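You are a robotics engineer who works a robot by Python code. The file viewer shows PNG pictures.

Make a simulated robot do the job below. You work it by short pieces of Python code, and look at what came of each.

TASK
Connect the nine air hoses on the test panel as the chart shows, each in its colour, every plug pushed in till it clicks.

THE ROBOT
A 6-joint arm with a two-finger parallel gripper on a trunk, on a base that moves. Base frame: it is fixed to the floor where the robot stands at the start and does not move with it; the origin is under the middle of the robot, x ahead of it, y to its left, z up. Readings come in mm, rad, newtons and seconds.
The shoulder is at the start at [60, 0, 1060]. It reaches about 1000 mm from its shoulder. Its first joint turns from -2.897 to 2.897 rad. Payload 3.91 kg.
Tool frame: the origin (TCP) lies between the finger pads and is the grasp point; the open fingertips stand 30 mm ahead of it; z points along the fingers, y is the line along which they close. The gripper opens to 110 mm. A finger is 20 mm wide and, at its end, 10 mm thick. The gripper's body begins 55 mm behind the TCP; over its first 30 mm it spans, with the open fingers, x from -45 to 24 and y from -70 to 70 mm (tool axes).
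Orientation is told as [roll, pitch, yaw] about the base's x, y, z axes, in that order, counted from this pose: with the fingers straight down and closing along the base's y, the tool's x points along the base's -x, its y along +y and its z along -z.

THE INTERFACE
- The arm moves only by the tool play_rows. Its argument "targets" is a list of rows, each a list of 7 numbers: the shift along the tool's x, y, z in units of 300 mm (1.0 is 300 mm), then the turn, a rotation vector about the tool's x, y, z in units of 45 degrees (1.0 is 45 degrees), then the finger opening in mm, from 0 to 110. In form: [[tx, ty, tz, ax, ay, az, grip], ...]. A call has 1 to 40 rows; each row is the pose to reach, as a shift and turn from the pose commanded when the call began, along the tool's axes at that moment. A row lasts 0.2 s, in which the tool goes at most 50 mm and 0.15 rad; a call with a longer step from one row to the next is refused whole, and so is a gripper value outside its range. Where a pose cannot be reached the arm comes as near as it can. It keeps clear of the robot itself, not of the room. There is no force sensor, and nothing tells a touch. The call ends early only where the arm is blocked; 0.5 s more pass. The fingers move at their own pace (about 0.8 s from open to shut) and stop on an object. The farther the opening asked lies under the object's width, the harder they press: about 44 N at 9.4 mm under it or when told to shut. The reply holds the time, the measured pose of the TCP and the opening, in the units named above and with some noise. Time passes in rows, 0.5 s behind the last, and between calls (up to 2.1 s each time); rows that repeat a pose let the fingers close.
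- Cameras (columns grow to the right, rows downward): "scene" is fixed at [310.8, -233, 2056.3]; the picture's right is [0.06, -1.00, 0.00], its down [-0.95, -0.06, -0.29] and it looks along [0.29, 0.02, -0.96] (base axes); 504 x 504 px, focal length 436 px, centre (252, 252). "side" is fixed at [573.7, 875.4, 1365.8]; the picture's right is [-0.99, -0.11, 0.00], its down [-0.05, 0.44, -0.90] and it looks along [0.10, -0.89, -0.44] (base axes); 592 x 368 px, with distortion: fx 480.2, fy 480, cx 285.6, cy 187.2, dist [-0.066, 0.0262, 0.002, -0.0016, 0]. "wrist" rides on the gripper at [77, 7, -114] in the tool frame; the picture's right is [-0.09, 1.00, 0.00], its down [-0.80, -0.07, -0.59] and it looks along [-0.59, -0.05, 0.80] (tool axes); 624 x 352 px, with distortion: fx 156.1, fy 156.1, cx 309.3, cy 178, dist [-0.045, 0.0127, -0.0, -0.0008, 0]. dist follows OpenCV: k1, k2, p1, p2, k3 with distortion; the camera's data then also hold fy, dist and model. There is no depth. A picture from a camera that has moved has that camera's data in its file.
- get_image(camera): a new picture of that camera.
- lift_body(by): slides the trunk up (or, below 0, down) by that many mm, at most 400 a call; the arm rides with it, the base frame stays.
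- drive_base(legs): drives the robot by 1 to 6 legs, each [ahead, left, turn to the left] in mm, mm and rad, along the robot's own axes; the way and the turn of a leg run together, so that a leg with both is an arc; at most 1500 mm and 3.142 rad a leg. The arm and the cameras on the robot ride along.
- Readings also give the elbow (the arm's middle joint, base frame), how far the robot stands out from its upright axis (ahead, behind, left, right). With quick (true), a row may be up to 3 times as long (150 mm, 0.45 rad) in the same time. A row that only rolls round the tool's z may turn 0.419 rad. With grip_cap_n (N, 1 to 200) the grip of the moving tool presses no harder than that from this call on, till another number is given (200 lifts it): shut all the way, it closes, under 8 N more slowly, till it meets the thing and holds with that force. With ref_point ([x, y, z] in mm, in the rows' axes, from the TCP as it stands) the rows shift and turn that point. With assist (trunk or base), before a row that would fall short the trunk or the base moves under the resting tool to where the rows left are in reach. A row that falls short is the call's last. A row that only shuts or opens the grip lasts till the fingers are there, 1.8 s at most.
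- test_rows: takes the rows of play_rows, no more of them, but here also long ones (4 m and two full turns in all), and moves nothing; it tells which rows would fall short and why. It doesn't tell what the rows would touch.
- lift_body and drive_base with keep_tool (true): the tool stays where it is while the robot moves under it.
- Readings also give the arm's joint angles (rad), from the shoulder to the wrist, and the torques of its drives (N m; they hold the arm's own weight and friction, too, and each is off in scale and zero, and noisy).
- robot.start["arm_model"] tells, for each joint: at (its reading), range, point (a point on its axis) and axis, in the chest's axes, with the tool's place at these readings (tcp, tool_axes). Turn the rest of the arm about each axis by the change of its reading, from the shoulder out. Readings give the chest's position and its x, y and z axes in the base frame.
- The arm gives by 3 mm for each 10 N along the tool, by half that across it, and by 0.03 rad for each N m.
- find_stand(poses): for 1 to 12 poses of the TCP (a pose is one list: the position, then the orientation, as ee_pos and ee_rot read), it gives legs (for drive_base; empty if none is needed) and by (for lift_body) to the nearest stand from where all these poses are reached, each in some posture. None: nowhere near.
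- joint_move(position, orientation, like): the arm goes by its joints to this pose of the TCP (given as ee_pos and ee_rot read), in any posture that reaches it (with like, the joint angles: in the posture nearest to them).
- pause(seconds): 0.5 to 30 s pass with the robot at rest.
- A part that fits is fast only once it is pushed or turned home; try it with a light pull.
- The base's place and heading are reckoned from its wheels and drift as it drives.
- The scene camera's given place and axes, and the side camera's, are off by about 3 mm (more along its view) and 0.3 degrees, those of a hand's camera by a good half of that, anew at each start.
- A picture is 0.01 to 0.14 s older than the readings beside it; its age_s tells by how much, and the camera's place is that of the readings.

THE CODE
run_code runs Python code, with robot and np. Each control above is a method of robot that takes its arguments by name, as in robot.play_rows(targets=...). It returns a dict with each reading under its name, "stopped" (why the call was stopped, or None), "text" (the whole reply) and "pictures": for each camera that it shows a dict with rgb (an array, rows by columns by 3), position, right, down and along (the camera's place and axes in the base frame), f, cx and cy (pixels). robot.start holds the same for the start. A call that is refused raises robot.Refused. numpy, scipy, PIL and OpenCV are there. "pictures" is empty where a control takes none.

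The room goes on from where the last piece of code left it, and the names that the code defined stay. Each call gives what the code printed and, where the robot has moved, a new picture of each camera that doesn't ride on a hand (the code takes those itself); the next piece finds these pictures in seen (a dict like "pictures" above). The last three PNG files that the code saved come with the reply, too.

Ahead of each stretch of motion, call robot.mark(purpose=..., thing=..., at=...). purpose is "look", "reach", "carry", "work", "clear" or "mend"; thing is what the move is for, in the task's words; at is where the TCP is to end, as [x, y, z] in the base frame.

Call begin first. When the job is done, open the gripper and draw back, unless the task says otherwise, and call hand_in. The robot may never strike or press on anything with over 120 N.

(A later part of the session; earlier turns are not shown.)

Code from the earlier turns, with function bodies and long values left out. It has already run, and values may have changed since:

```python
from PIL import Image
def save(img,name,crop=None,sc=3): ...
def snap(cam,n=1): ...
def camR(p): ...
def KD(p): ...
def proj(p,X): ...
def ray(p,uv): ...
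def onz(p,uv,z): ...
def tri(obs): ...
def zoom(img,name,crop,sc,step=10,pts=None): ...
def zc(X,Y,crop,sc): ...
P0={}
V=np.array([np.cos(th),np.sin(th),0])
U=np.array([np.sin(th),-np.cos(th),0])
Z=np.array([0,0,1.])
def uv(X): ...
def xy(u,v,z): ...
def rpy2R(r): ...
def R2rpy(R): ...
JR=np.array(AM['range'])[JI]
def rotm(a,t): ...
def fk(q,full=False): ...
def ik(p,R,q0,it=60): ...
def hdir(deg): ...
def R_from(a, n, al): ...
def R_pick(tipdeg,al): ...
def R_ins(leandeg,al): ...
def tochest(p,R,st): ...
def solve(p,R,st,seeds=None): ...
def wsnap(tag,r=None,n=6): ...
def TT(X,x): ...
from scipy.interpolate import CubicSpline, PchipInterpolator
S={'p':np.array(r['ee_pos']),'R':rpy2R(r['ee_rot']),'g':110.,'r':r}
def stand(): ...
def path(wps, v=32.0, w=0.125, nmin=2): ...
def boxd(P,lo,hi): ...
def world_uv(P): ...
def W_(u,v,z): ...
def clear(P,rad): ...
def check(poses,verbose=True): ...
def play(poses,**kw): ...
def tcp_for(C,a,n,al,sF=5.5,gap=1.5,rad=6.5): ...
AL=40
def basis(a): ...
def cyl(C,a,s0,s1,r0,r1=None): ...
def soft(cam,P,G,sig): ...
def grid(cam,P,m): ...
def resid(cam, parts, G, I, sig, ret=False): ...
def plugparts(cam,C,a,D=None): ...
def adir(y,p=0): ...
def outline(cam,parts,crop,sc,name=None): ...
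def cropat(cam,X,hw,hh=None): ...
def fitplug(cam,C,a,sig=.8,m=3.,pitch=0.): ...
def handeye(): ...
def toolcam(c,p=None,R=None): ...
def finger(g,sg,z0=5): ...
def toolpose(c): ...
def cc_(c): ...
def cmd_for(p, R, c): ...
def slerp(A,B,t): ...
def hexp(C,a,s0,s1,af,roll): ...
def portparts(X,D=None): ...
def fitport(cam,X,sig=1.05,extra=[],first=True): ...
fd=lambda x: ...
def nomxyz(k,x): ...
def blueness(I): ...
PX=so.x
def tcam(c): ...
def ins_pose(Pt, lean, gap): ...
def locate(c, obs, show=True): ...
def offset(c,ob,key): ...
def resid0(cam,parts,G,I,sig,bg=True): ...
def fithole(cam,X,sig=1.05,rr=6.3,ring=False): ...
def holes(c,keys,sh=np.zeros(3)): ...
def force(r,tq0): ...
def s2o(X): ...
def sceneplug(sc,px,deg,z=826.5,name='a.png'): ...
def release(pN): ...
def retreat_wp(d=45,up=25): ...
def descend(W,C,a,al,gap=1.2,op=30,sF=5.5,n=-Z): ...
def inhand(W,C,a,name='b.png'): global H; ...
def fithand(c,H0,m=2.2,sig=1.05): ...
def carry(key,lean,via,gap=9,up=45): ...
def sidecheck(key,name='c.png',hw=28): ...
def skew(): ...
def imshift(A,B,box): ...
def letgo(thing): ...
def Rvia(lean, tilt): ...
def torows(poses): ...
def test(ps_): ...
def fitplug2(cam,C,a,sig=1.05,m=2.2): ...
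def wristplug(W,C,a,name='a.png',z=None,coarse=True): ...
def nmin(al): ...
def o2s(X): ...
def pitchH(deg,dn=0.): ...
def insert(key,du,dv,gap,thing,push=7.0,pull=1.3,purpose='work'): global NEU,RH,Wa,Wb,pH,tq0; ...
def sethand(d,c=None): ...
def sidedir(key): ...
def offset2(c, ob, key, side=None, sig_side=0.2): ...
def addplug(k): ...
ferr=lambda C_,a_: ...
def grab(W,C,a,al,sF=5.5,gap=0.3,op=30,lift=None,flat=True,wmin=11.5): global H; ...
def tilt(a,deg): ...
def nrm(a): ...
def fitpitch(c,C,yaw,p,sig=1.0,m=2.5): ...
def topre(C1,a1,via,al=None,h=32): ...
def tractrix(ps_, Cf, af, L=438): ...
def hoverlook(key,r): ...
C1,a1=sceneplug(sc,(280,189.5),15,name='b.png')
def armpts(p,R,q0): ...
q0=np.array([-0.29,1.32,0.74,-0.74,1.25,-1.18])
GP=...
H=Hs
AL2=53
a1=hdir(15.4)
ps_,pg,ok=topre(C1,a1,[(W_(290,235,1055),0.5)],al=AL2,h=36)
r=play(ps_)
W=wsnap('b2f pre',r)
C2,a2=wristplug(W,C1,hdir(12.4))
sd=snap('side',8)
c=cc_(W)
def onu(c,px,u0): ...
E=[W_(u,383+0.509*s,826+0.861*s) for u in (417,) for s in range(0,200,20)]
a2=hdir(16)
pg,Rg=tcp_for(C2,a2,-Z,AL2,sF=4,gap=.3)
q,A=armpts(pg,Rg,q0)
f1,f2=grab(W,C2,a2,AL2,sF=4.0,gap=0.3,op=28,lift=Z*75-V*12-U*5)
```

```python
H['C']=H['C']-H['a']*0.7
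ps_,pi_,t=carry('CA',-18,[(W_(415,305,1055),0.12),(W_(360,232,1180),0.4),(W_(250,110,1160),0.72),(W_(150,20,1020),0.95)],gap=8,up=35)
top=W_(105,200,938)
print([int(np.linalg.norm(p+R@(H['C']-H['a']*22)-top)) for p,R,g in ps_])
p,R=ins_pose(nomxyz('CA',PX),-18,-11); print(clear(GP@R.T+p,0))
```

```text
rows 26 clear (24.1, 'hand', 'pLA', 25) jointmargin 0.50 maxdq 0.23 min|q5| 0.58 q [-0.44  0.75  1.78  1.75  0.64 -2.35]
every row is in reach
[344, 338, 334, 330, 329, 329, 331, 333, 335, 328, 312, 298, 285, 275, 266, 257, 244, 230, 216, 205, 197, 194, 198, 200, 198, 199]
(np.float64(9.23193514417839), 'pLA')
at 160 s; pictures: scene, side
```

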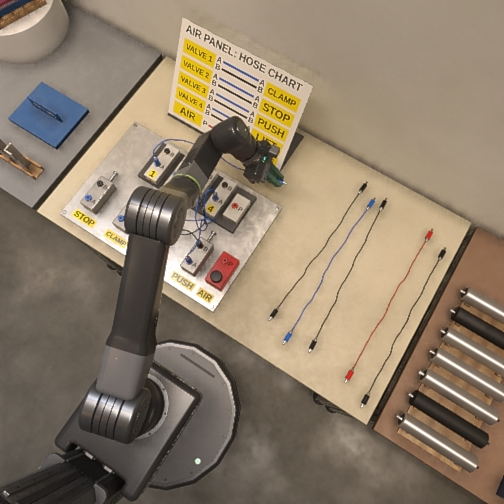

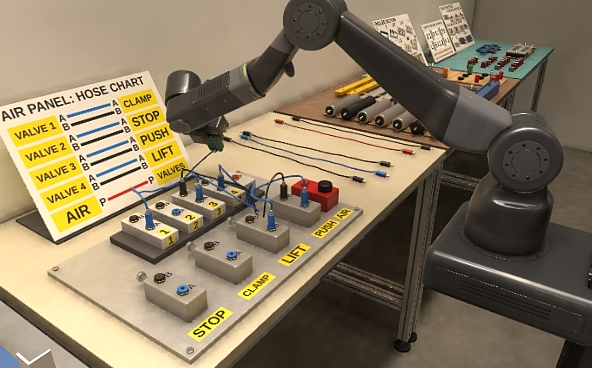

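```python
ps_,pi_,t=carry('CA',-18,[(W_(408,318,1085),0.14),(W_(355,240,1195),0.4),(W_(255,105,1165),0.72),(W_(150,20,1020),0.95)],gap=8,up=35)
ch_=[int(np.linalg.norm(p+R@(H['C']-H['a']*22)-top)) for p,R,g in ps_]; print(ch_); assert max(ch_)<375 and 'every row' in t
robot.mark(purpose='carry',thing='blue hose plug to CLAMP port A',at=pi_.round().tolist())
r=play(ps_); W,sd=hoverlook('CA',r); zoom(sd['rgb'],'a.png',(120,130,320,280),6);
```

```text
rows 26 clear (24.1, 'hand', 'pLA', 25) jointmargin 0.43 maxdq 0.24 min|q5| 0.58 q [-0.44  0.75  1.78  1.75  0.64 -2.35]
every row is in reach
[344, 341, 338, 336, 336, 337, 339, 341, 343, 339, 325, 311, 298, 287, 277, 267, 252, 236, 221, 209, 199, 194, 198, 201, 198, 199]
t 166.0 stop None err [ 0.38 -1.81  0.46] mrad [0. 5. 2.] grip 13.8 chest z 1060.0
at 166 s; pictures: scene, side, b.png, c.png, a.png
```

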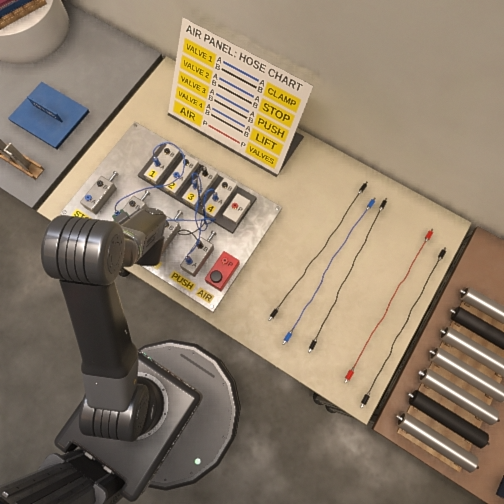

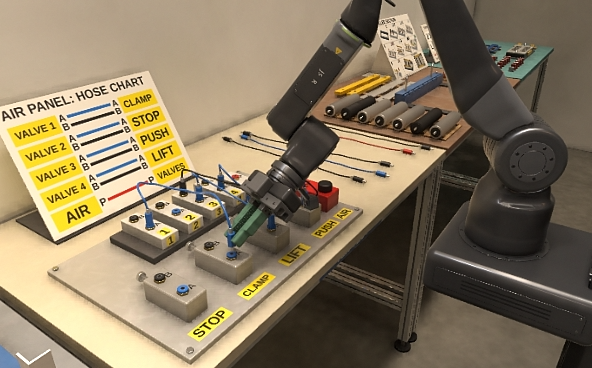

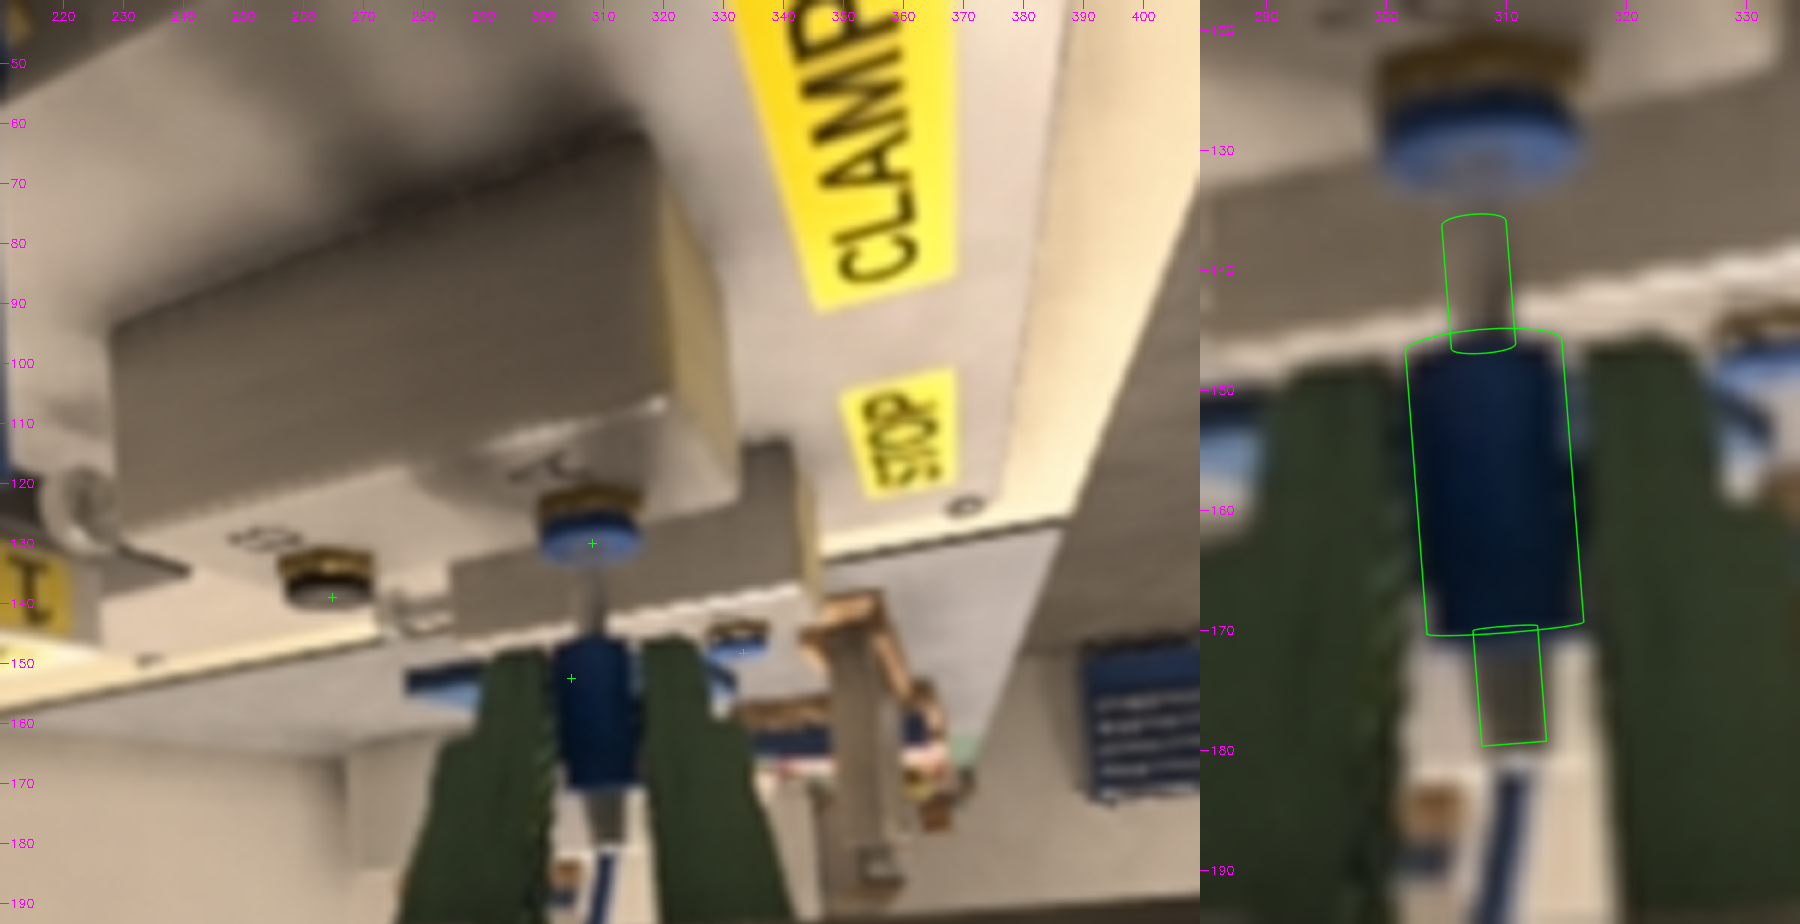

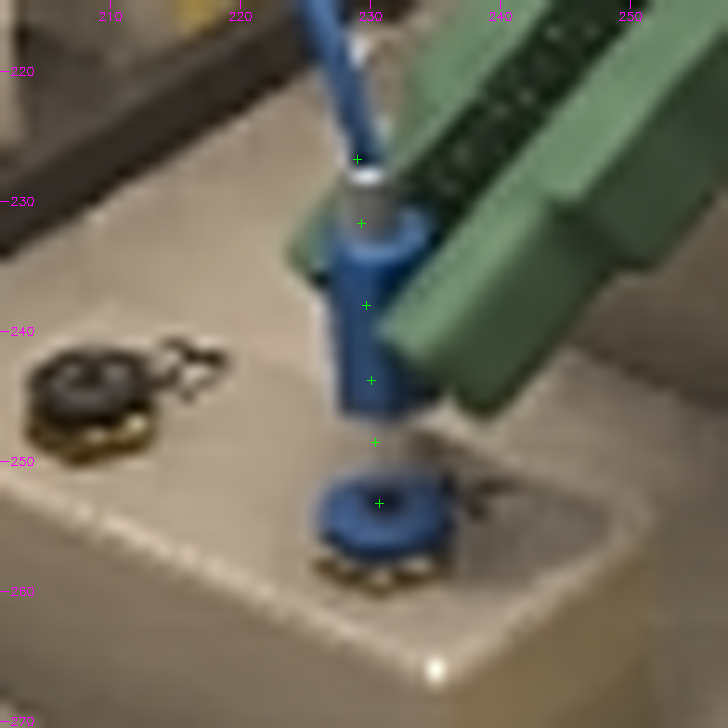

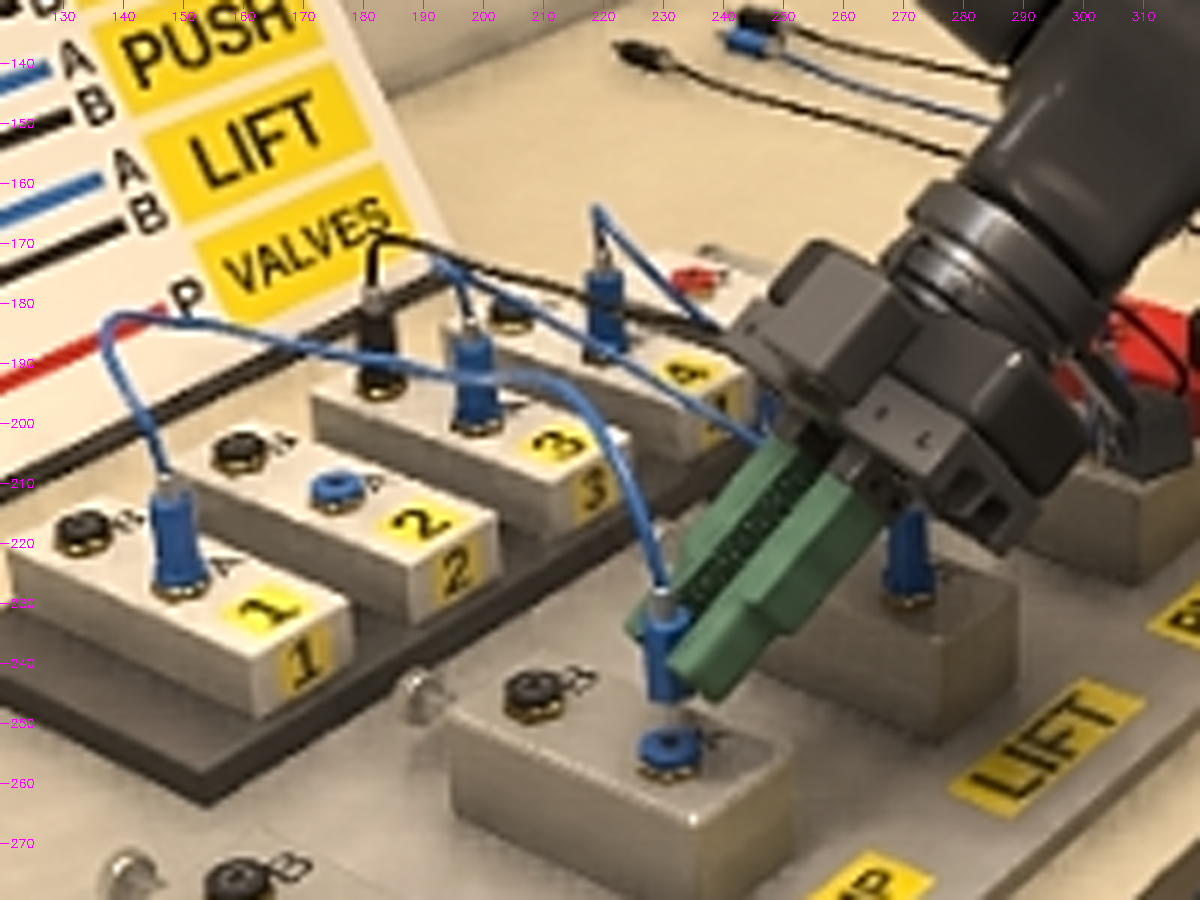

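```python
sd=snap('side',16); X=P0['CA']
def sideplug(sd,key,dx,gap,name=None):
    l,k=sidedir(key); X=P0[key]+l*dx/k; C=X+Z*(gap+23.05)
    return outline(sd,[cyl(C,-Z,-12.25,12.25,6.9),cyl(C,-Z,12.25,23,2.9),ferr(C,-Z),cyl(X,Z,-.01,0,9.3),cyl(X,Z,-.01,0,3.2)],cropat(sd,P0[key]+Z*22,11,20),22,name)
Image.fromarray(np.hstack([zoom(sd['rgb'],None,cropat(sd,X+Z*22,11,20),22),sideplug(sd,'CA',0.45,6),sideplug(sd,'CA',1.1,6)])).save('a.png')
ob={'CA':((307.9,130.7),.3),'CB':((264.3,139.5),.4),'SA':((332.7,148.2),.4)}
d=offset2(W,ob,'CA'); d=offset2(W,ob,'CA',side=-0.55,sig_side=.25)
```

```text
x [-0.04 -0.37  0.97  2.21 -1.46  1.85  0.  ] res [-0.5 -0.3  0.1  0.   0.9  0.9] 0.0
port - tip: u -0.22 v -0.88 z -5.70  side px 0.28
x [ 0.63  0.09  0.72  2.09 -1.4   1.72 -0.63] res [-0.7 -0.2  0.5 -0.   0.7  0.8] 0.4
port - tip: u -1.53 v -0.33 z -6.10  side px -0.45
at 166 s; pictures: a.png
```

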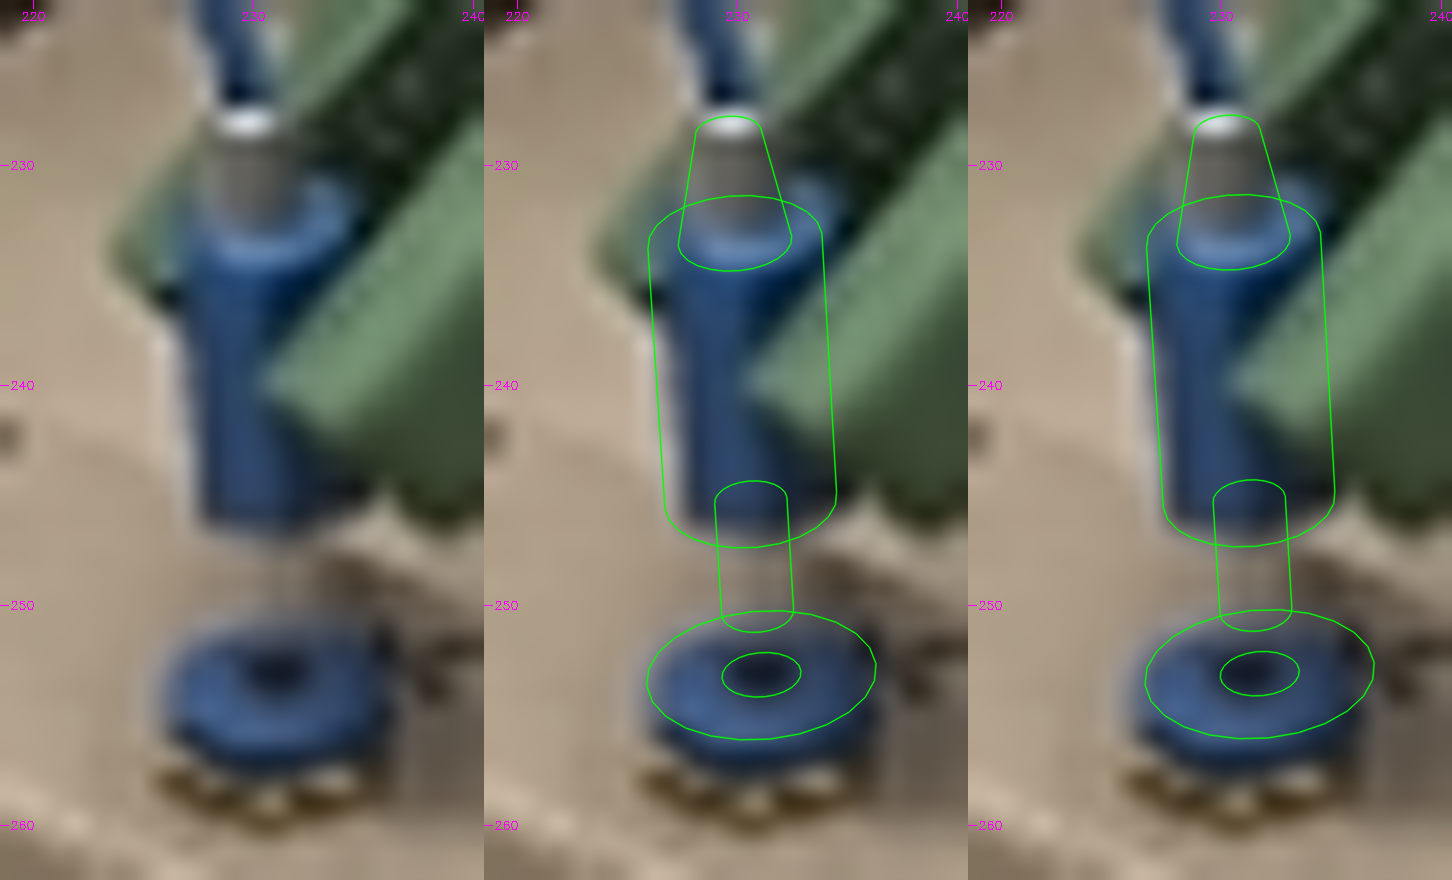

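```python
ok=insert('CA',-1.15,-0.45,6.0,'blue hose plug in CLAMP port A',push=7.5,pull=1.8); print(ok)
```

```text
t 167.2 stop None err [ 0.31 -0.63  2.06] mrad [3. 0. 0.] grip 13.8 chest z 1060.1
entering 8.3 N give 1.6
t 168.0 stop None err [ 0.21 -1.23  6.86] mrad [ 9. -9.  2.] grip 13.8 chest z 1061.2
push 29.6 N give 6.4 [0.4, -12.36, -0.04, 2.89, -1.46, -1.93, -0.02]
t 168.6 stop None err [ 0.51 -1.03 -1.16] mrad [3. 0. 0.] grip 13.8 chest z 1058.7
pull 1.8 N give -1.6 [-0.34, -26.21, -0.06, -3.19, 0.07, 0.58, 0.01] port shift px (-0.12, -0.25, 0.99)
True
at 169 s; pictures: scene, side, a.png, c.png
```

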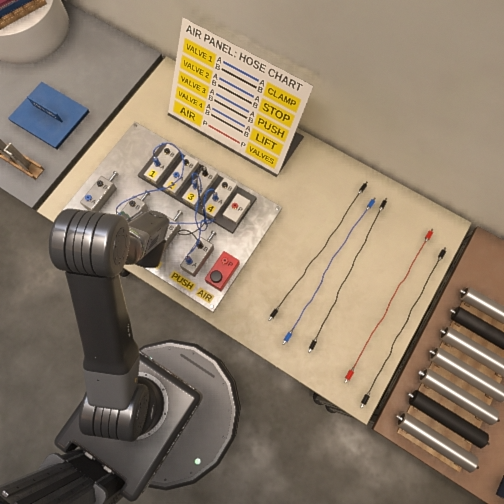

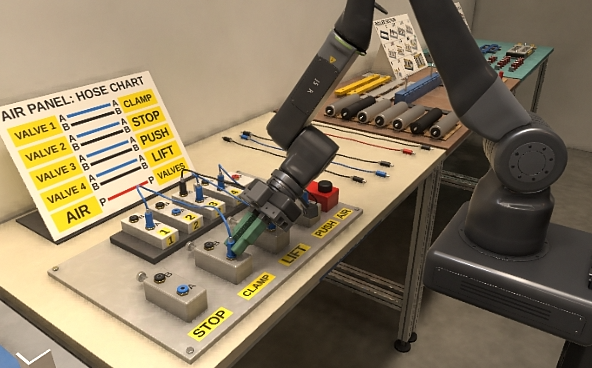

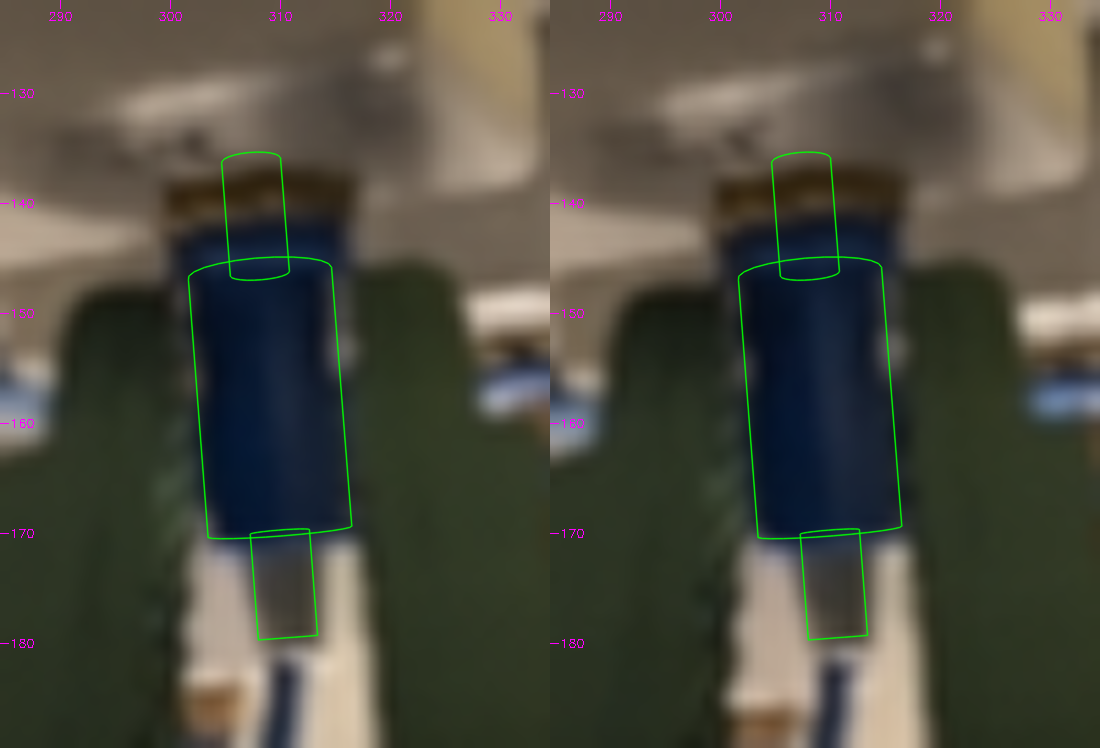

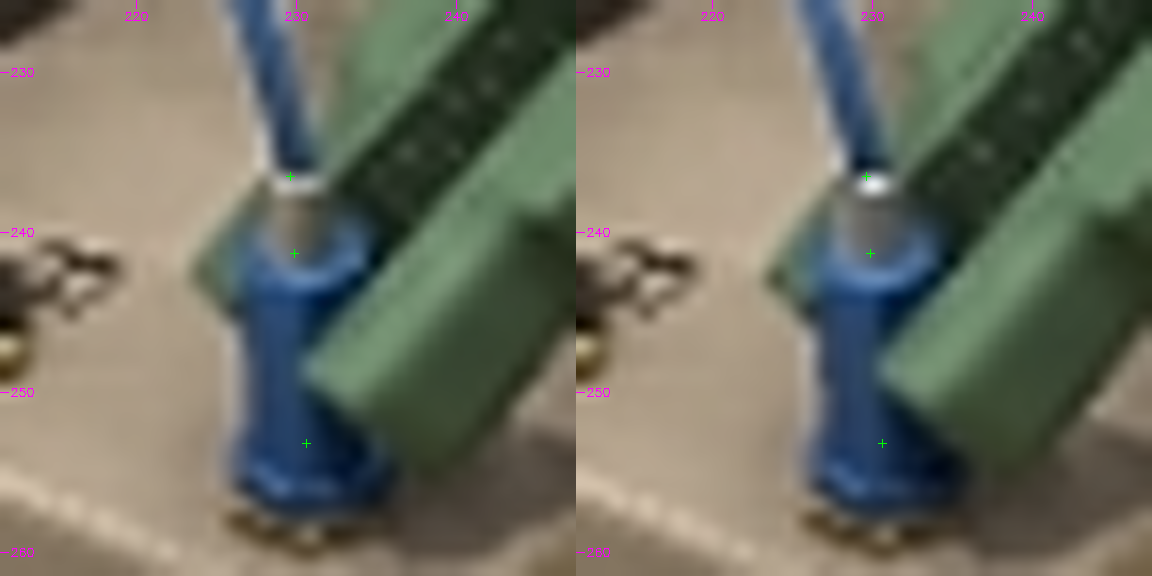

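```python
addplug('CA')
sc=snap('scene',8); C1,a1=sceneplug(sc,(273,313.5),-95,name='b.png'); Cfar,afar=sceneplug(sc,(363,187),88,name='c.png')
print(world_uv(np.array(sd['position'])))
def topre(C1,a1,via,al=None,h=32,w0=None):
    pg,Rg=tcp_for(C1,a1,-Z,al or AL,gap=0.3); pre=pg+Z*h-a1*10; w0=w0 or retreat_wp(40,35); R1=S['R']
    wp=[w0]+[(p,(t if isinstance(t,np.ndarray) else slerp(R1,Rg,t)),30.) for p,t in via]+[(pre+Z*45,Rg,30.),(pre,Rg,30.)]
    ps_=path(wp); check(ps_); return ps_,pg,test(ps_)
ps_,pg,ok=topre(C1,a1,[(W_(400,0,1050),0.5)],w0=retreat_wp(25,45))
a_=np.array([np.sin(np.radians(AL)),0,np.cos(np.radians(AL))]); pg_,Rg_=tcp_for(C1,a1,-Z,AL,gap=.3); Hs=H; H={'a':a_,'C':Rg_.T@(C1-pg_)}
for lean in(25,-150,-165,-180):
    p,R=ins_pose(nomxyz('1B',PX),lean,-11); q,A=armpts(p,R,np.array([-0.6,0.8,1.4,0.8,0.8,-1.4]) if lean>-60 else np.array([-0.6,1.2,1.,-1.,1.2,2.4]))
    print(lean,'hand',clear(GP@R.T+p,0),'arm',clear(A,55),q.round(2))
H=Hs
```

```text
scene plug uv [635.32   9.92 826.5 ] dir -92.8 e 8.6
scene plug uv [664.49 488.4  826.5 ] dir 87.5 e 8.7
[[-419.34 -485.59 1363.8 ]]
rows 23 clear (24.1, 'hand', 'pLA', 0) jointmargin 0.25 maxdq 0.35 min|q5| 0.58 q [ 0.2   1.14  1.17 -0.12  1.7  -0.11]
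every row is in reach
25 hand (np.float64(35.83333791034361), 'p3B') arm (np.float64(48.33116117733768), 'p3B') [-0.37  1.29  0.48  0.7   1.46 -1.74]
-150 hand (np.float64(32.53637532318639), 'p1A') arm (np.float64(72.52510825724247), 'p1A') [-0.79  1.36  0.55 -0.67  1.47  1.99]
-165 hand (np.float64(43.19148951134643), 'p1A') arm (np.float64(80.1605484995512), 'pCA') [-0.77  1.54  0.16 -0.61  1.79  2.05]
-180 hand (np.float64(51.449384073176205), 'p1A') arm (np.float64(35.52255249669612), 'pCA') [-0.74  1.7  -0.2  -0.55  2.09  2.16]
at 169 s; pictures: scene, side, b.png, c.png
```

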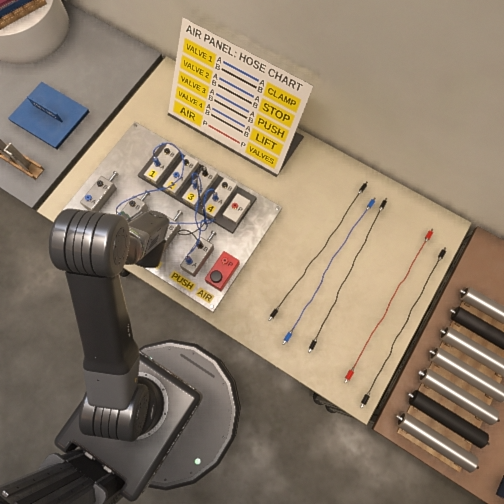

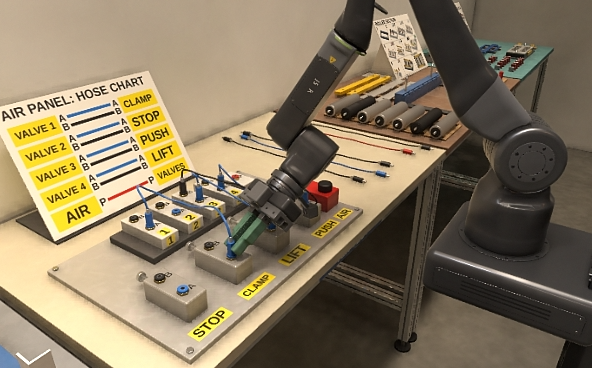

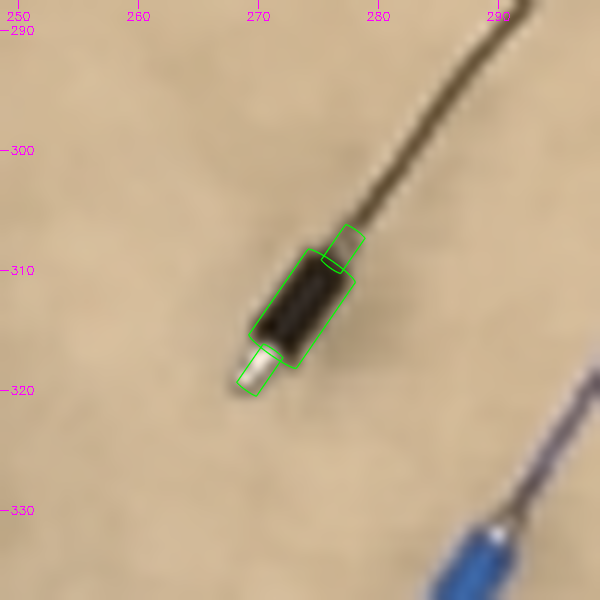

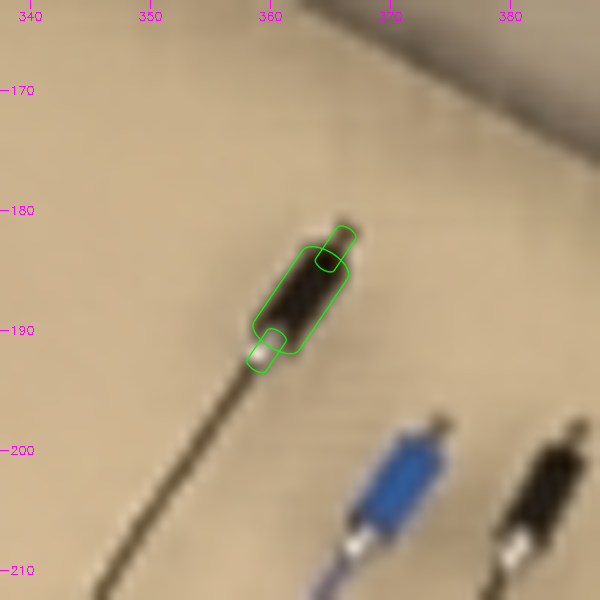

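```python
letgo('blue hose plug in CLAMP port A')
ps_,pg,ok=topre(C1,a1,[(W_(400,10,1050),0.5)],w0=retreat_wp(25,45)); assert ok
robot.mark(purpose='reach',thing='near plug of the second black hose',at=pg.round().tolist())
r=play(ps_); W=wsnap('k2n pre',r); C2,a2=wristplug(W,C1,a1)
sd=snap('side',8); zoom(sd['rgb'],'c.png',(110,150,340,290),6); sc=snap('scene',8); zoom(sc['rgb'],'b.png',(80,120,260,290),6);
```

```text
t 169.5 stop None err [ 0.11 -2.83 -0.56] mrad [1. 3. 0.] grip 31.9 chest z 1059.1
rows 23 clear (22.6, 'hand', 'pLA', 0) jointmargin 0.25 maxdq 0.35 min|q5| 0.58 q [ 0.2   1.14  1.17 -0.12  1.7  -0.11]
every row is in reach
t 175.2 stop None err [-0.69 -0.92 -0.54] mrad [1. 1. 1.] grip 29.7 chest z 1059.5
wrist plug [632.98  11.83 824.4 ] moved [0.84 2.49 0.  ] dir -93.6 (was -92.6) e 14.9
cam-cmd [ 0.61 -0.73 -0.09] ee-cmd [-0.69 -0.92 -0.54]
at 175 s; pictures: scene, side, a.png, c.png, b.png
```

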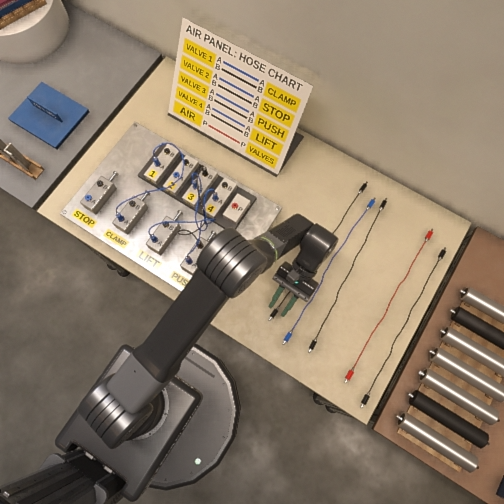

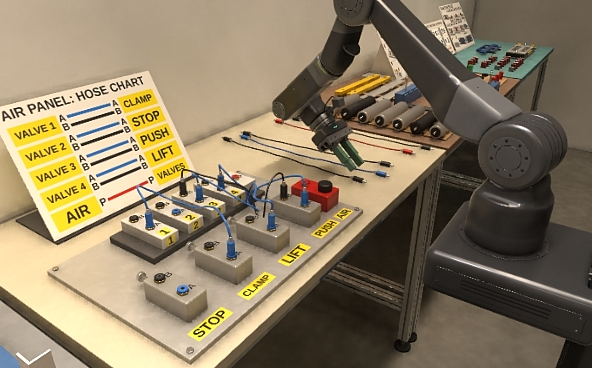

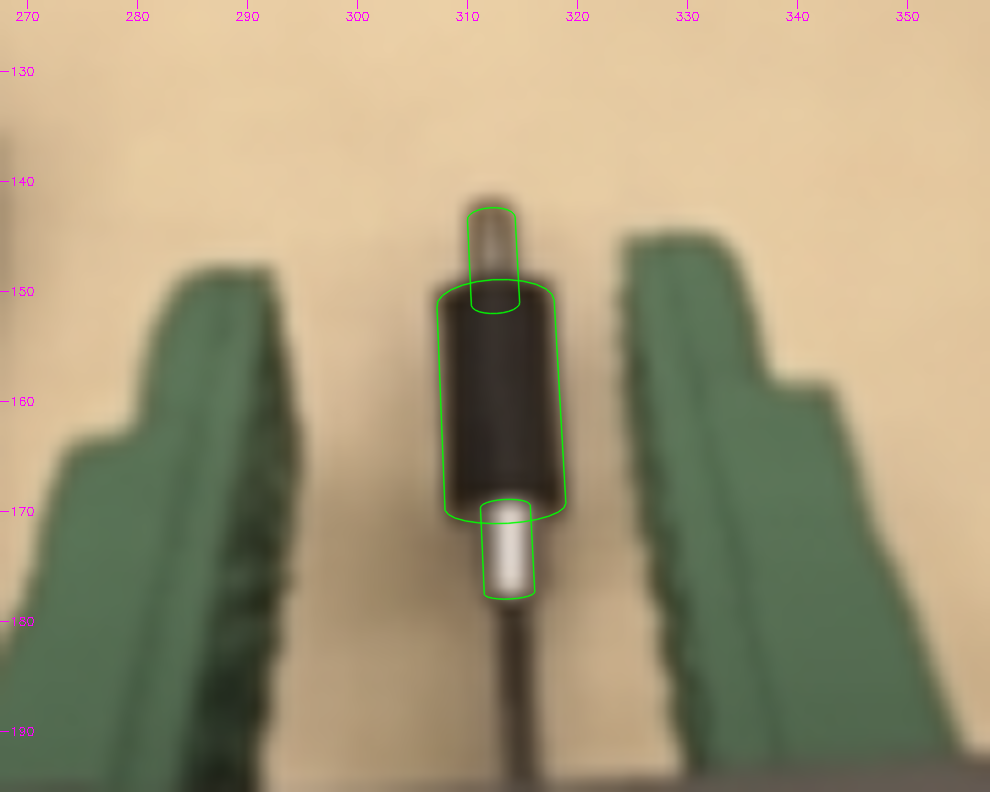

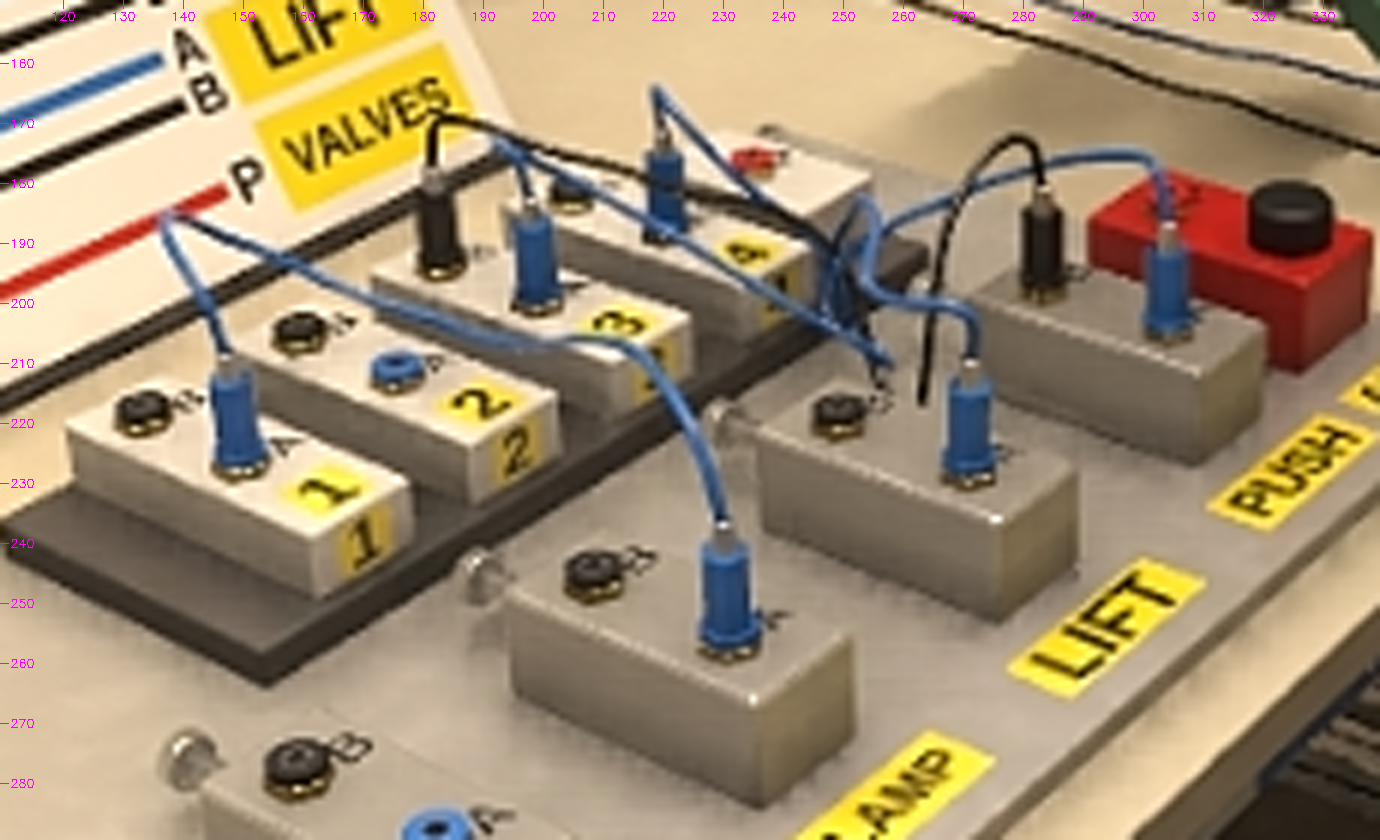

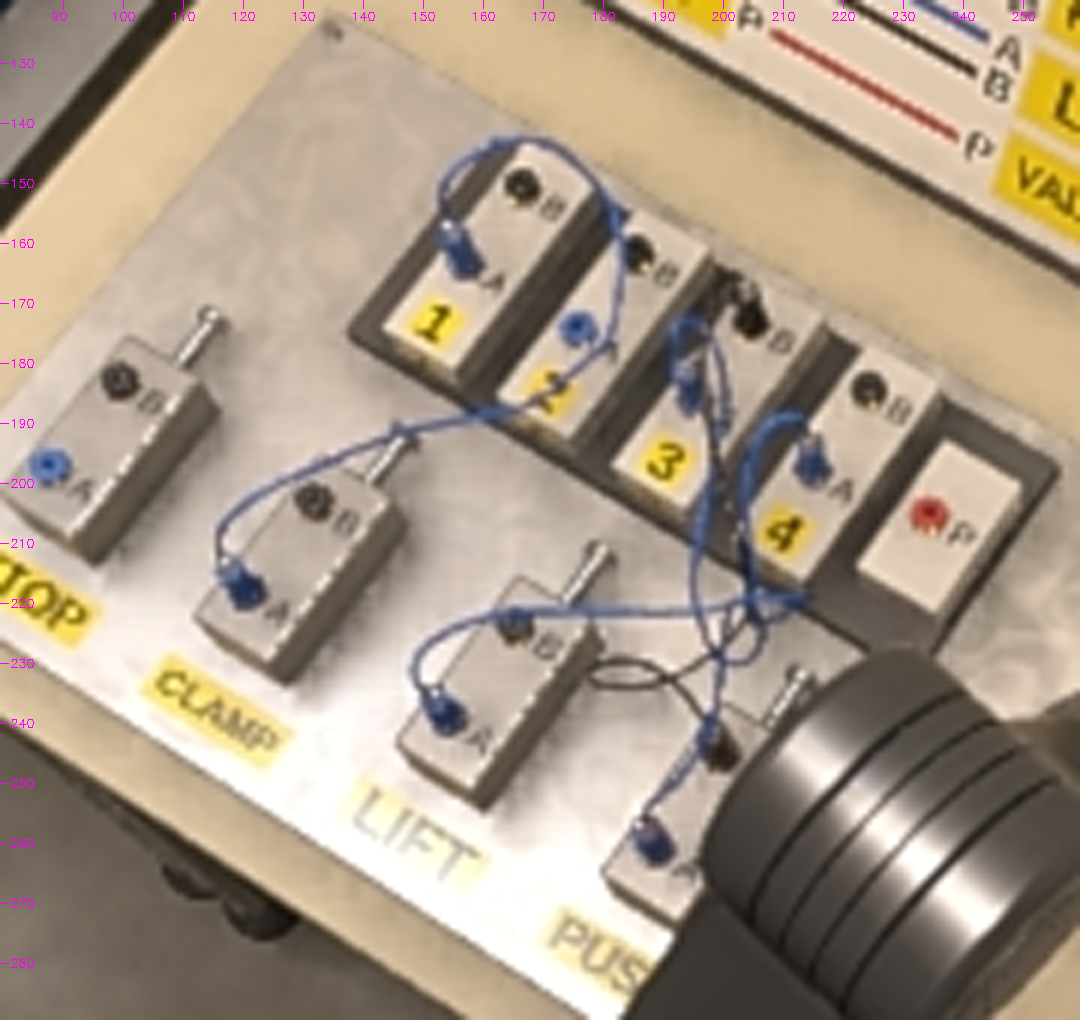

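```python
def rayof(cam,px):
    p=onz(cam,px,800.); d=p-cam['position']; return d/np.linalg.norm(d)
def dens(pts,n=120):
    pts=np.array(pts,float); t=np.r_[0,np.cumsum(np.linalg.norm(np.diff(pts,axis=0),axis=1))]; return PchipInterpolator(t,pts)(np.linspace(0,t[-1],n))
def tri(sc,A,sd,B):
    A=dens(A); B=dens(B); ra=np.array([rayof(sc,p) for p in A]); rb=np.array([rayof(sd,p) for p in B]); oa,ob_=np.array(sc['position']),np.array(sd['position'])
    N=np.cross(ra[:,None],rb[None]); N/=np.linalg.norm(N,axis=2,keepdims=True); D=np.abs(N@(ob_-oa))
    n=len(A); Cc=np.full((n,n),1e9); Cc[0,0]=D[0,0]
    for i in range(n):
        for j in range(n):
            if i or j: Cc[i,j]=D[i,j]+min(Cc[i-1,j]+.7 if i else 1e9,Cc[i,j-1]+.7 if j else 1e9,Cc[i-1,j-1] if i and j else 1e9)
    i=j=n-1; out=[]
    while i or j:
        t=np.linalg.lstsq(np.stack([ra[i],-rb[j]],1),ob_-oa,rcond=None)[0]; out.append(np.r_[world_uv(s2o(oa+ra[i]*t[0]))[0],D[i,j]])
        k=np.argmin([Cc[i-1,j]+.7 if i else 1e9,Cc[i,j-1]+.7 if j else 1e9,Cc[i-1,j-1] if i and j else 1e9]); i-=k!=1; j-=k!=0
    return np.array(out[::-1])
T=tri(sc,[(154.3,157),(153,151),(158,145),(166,142.5),(173,145),(180,152),(183,163),(181,176),(172,184),(162,188),(146,191.5),(130,198),(117,206),(116.3,212)],sd,[(147,208),(143,198),(139,191),(137,186),(143,187),(160,194),(175,201),(190,206),(200,207),(211,206),(218,210),(225,222),(230,236)])
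print(T[::8].round())
f1,f2=grab(W,C2,a2,AL,sF=5.5,gap=0.3,op=30,lift=Z*60-V*8)
H0={k:v.copy() for k,v in H.items()}; sethand((f1+f2)/2); print(world_uv(S['p']))
```

```text
[[101. 202. 916.   1.]
 [ 99. 206. 935.   0.]
 [102. 223. 948.   1.]
 [115. 247. 945.   3.]
 [136. 258. 931.   1.]
 [158. 255. 915.   1.]
 [169. 246. 905.   1.]
 [179. 231. 895.   0.]
 [186. 215. 888.   2.]
 [191. 193. 885.   1.]
 [185. 162. 893.   1.]
 [174. 136. 905.   0.]
 [161. 113. 918.   0.]
 [149.  90. 931.   0.]
 [141.  65. 944.   1.]
 [130.  40. 950.   0.]
 [119.  19. 948.   1.]
 [118.   8. 934.   1.]
 [116.   3. 920.   2.]]
rows 3 clear (29.5, 'hand', 'table', 2) jointmargin 0.35 maxdq 0.04 min|q5| 1.63 q [ 0.2   1.18  1.2  -0.1   1.63 -0.09]
t 176.2 stop None err [ 0.58 -1.39  0.33] mrad [2. 2. 3.] grip 29.7 chest z 1059.5
t 176.9 stop None err [ 0.88 -1.49  0.03] mrad [2. 5. 5.] grip 14.1 chest z 1059.5
n raw 20.6 min 19.6 s 17.5 [-0.42, -35.23, -0.07, -5.77, -0.45, 0.6, -0.05]
t 178.2 stop None err [-0.22 -0.65  0.73] mrad [3. 4. 5.] grip 14.1 chest z 1059.5
tip fit closed (array([-0.37,  1.39]), np.float64(13.815367342209008)) lifted (array([-0.29,  1.25]), np.float64(14.65820857475894))
tip y -0.53 rear y 0.10 skew -0.8 deg {'a': array([ 0.64, -0.01,  0.77]), 'C': array([-3.76, -0.24, 27.63])}
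[[633.76  20.39 905.37]]
at 178 s; pictures: scene, side, a.png
```

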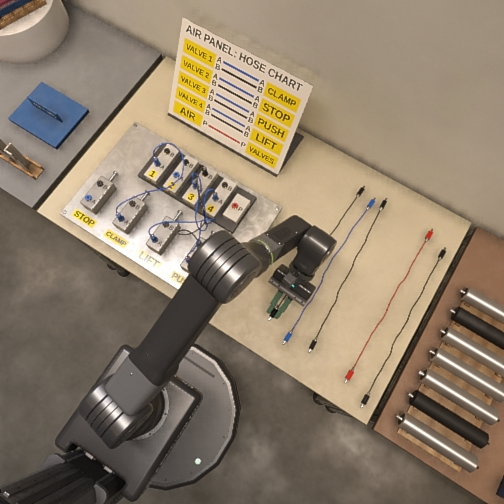

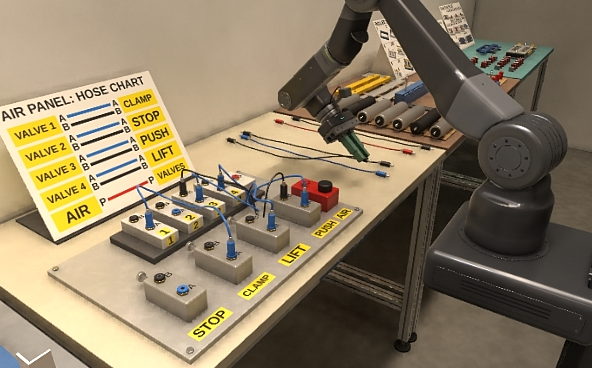

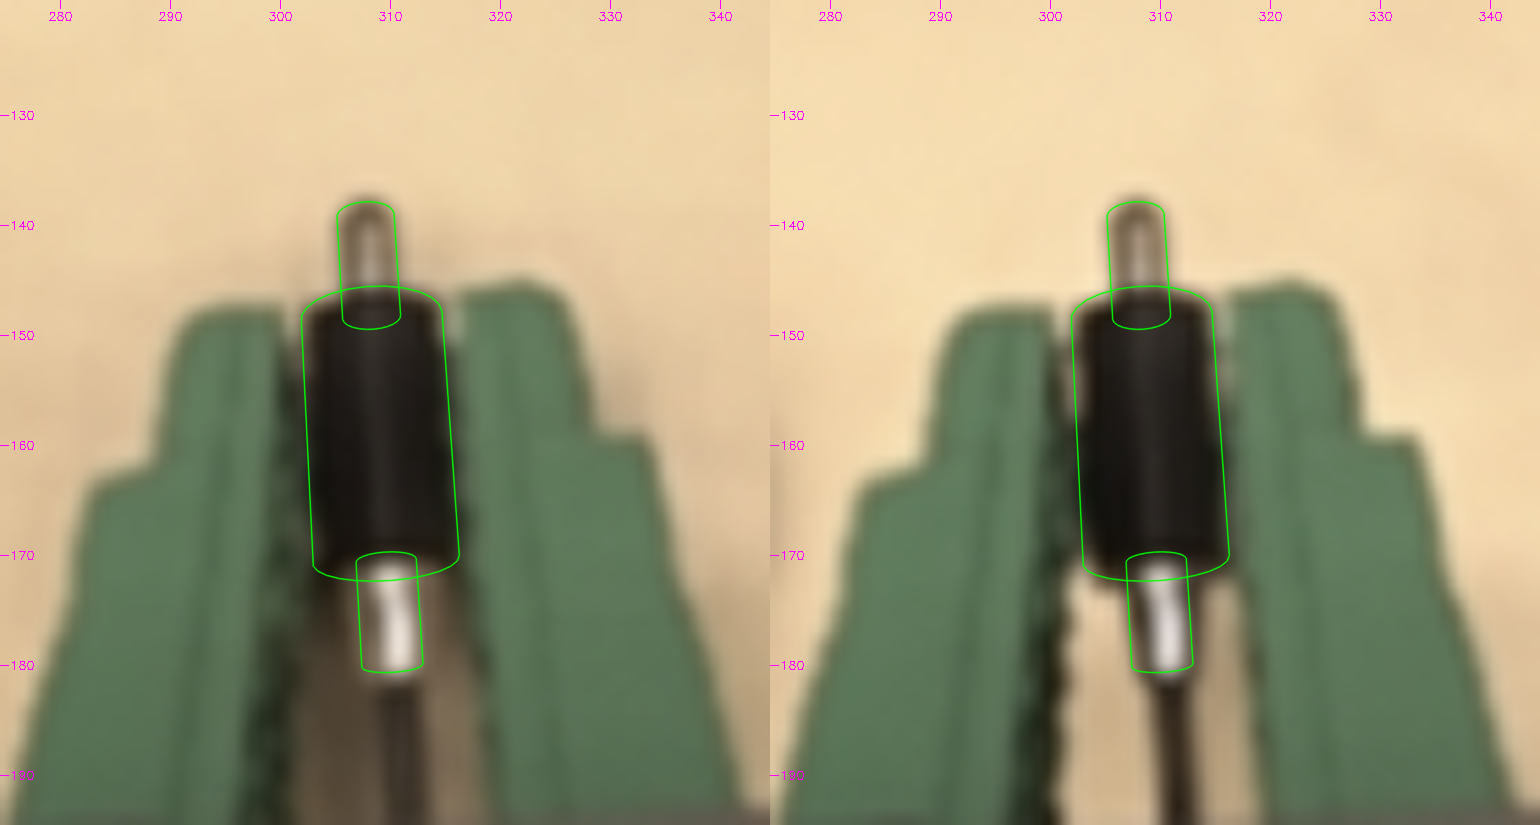

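```python
H['C']=H['C']-H['a']*0.5
sc=snap('scene',8); Cfar,afar=sceneplug(sc,(360,192),87,name=None)
def carry2(key,lean,via,app,gap=8):
    pi_,Ri_=ins_pose(nomxyz(key,PX),lean,gap); R1=S['R']
    wp=[(p,(t if isinstance(t,np.ndarray) else slerp(R1,Ri_,t)),0) for p,t in via]+[(pi_+U*a+V*b+Z*c_,Ri_,0) for a,b,c_ in app]+[(pi_,Ri_,0)]
    ps_=path(wp); check(ps_); t=robot.test_rows(targets=torows(ps_[:40]))['text']; print(t)
    return ps_,pi_,t
ps_,pi_,t=carry2('1B',-150,[(W_(560,-30,1020),0.22),(W_(380,60,1075),0.55),(W_(190,215,1030),0.9)],[(2,22,55),(0,16,18)])
print(tractrix(ps_,Cfar,afar,L=432).round()[::2]); print(world_uv(pi_),len(ps_))
```

```text
scene plug uv [663.96 471.77 826.5 ] dir 86.4 e 7.6
rows 27 clear (48.5, 'hand', 'p1A', 26) jointmargin 0.34 maxdq 0.15 min|q5| 1.28 q [-0.79  1.33  0.58 -0.67  1.47  2.  ]
every row is in reach
[[662. 464.  86.  -1.]
 [659. 429.  85.  -2.]
 [653. 386.  81.  -2.]
 [648. 363.  78.  -1.]
 [646. 358.  76.  -0.]
 [643. 351.  71.  -0.]
 [637. 340.  63.  -1.]
 [630. 330.  54.  -1.]
 [618. 320.  42.  -1.]
 [596. 307.  28.  -1.]
 [562. 296.  16.  -2.]
 [521. 289.   8.  -2.]
 [506. 288.   6.  10.]
 [506. 288.   6.  18.]]
[[ 83.28 241.12 926.96]] 27
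at 178 s; pictures: scene, side
```

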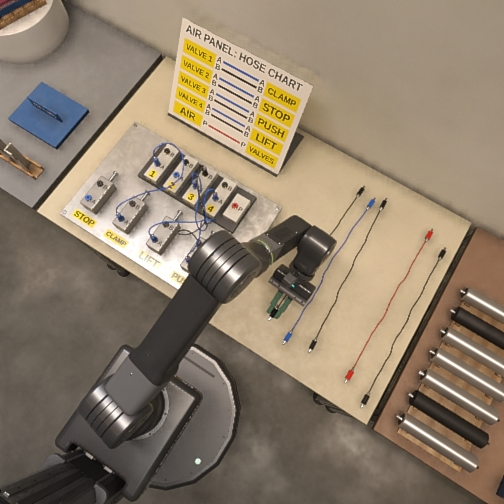

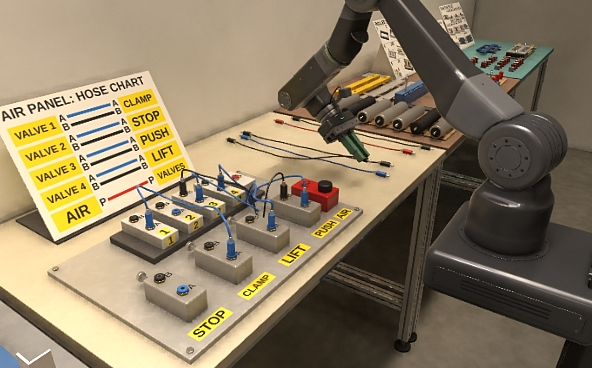

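```python
ps_,pi_,t=carry2('1B',-150,[(W_(560,55,1015),0.22),(W_(390,130,1065),0.55),(W_(200,228,1030),0.9)],[(2,22,50),(0,16,18)])
print(tractrix(ps_,Cfar,afar,L=432).round()[::2]); print(tractrix(ps_,Cfar,afar,L=415).round()[-1]); print(world_uv(pi_),len(ps_))
```

```text
rows 25 clear (48.5, 'hand', 'p1A', 24) jointmargin 0.31 maxdq 0.14 min|q5| 1.30 q [-0.79  1.33  0.58 -0.67  1.47  2.  ]
every row is in reach
[[662. 473.  87.   1.]
 [662. 473.  87.  -0.]
 [662. 468.  85.  -0.]
 [661. 461.  82.  -1.]
 [656. 447.  74.  -1.]
 [648. 429.  64.  -1.]
 [636. 412.  54.  -1.]
 [618. 395.  43.  -1.]
 [592. 378.  32.  -2.]
 [557. 362.  23.  -2.]
 [518. 349.  16.  -2.]
 [503. 346.  14.   6.]
 [503. 346.  14.  12.]]
[487. 325.  11.  14.]
[[ 83.28 241.12 926.96]] 25
at 178 s; pictures: scene, side
```

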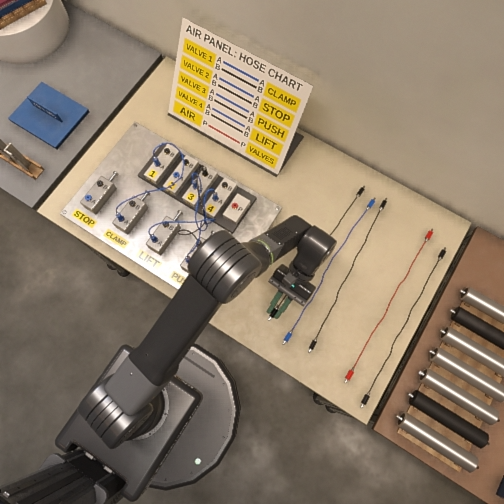

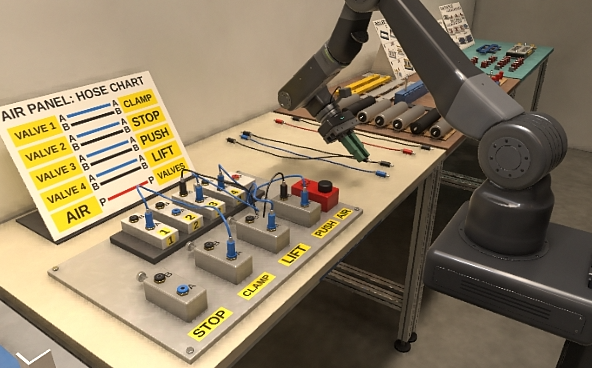

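```python
ps_,pi_,t=carry2('1B',-150,[(W_(560,57,1015),0.22),(W_(390,135,1065),0.55),(W_(195,243,1035),0.9)],[(4,26,52),(0,17,18)]); assert 'every row' in t
robot.mark(purpose='carry',thing='black hose plug to VALVE 1 port B',at=pi_.round().tolist())
r=play(ps_); W,sd=hoverlook('1B',r); sc=snap('scene',8); zoom(sc['rgb'],'a.png',(140,120,330,260),7);
```

```text
rows 25 clear (48.5, 'hand', 'p1A', 24) jointmargin 0.31 maxdq 0.13 min|q5| 1.32 q [-0.79  1.33  0.58 -0.67  1.47  2.  ]
every row is in reach
t 184.3 stop None err [ 0.28 -0.91  0.84] mrad [6. 5. 2.] grip 14.1 chest z 1059.8
at 184 s; pictures: scene, side, b.png, c.png, a.png
```

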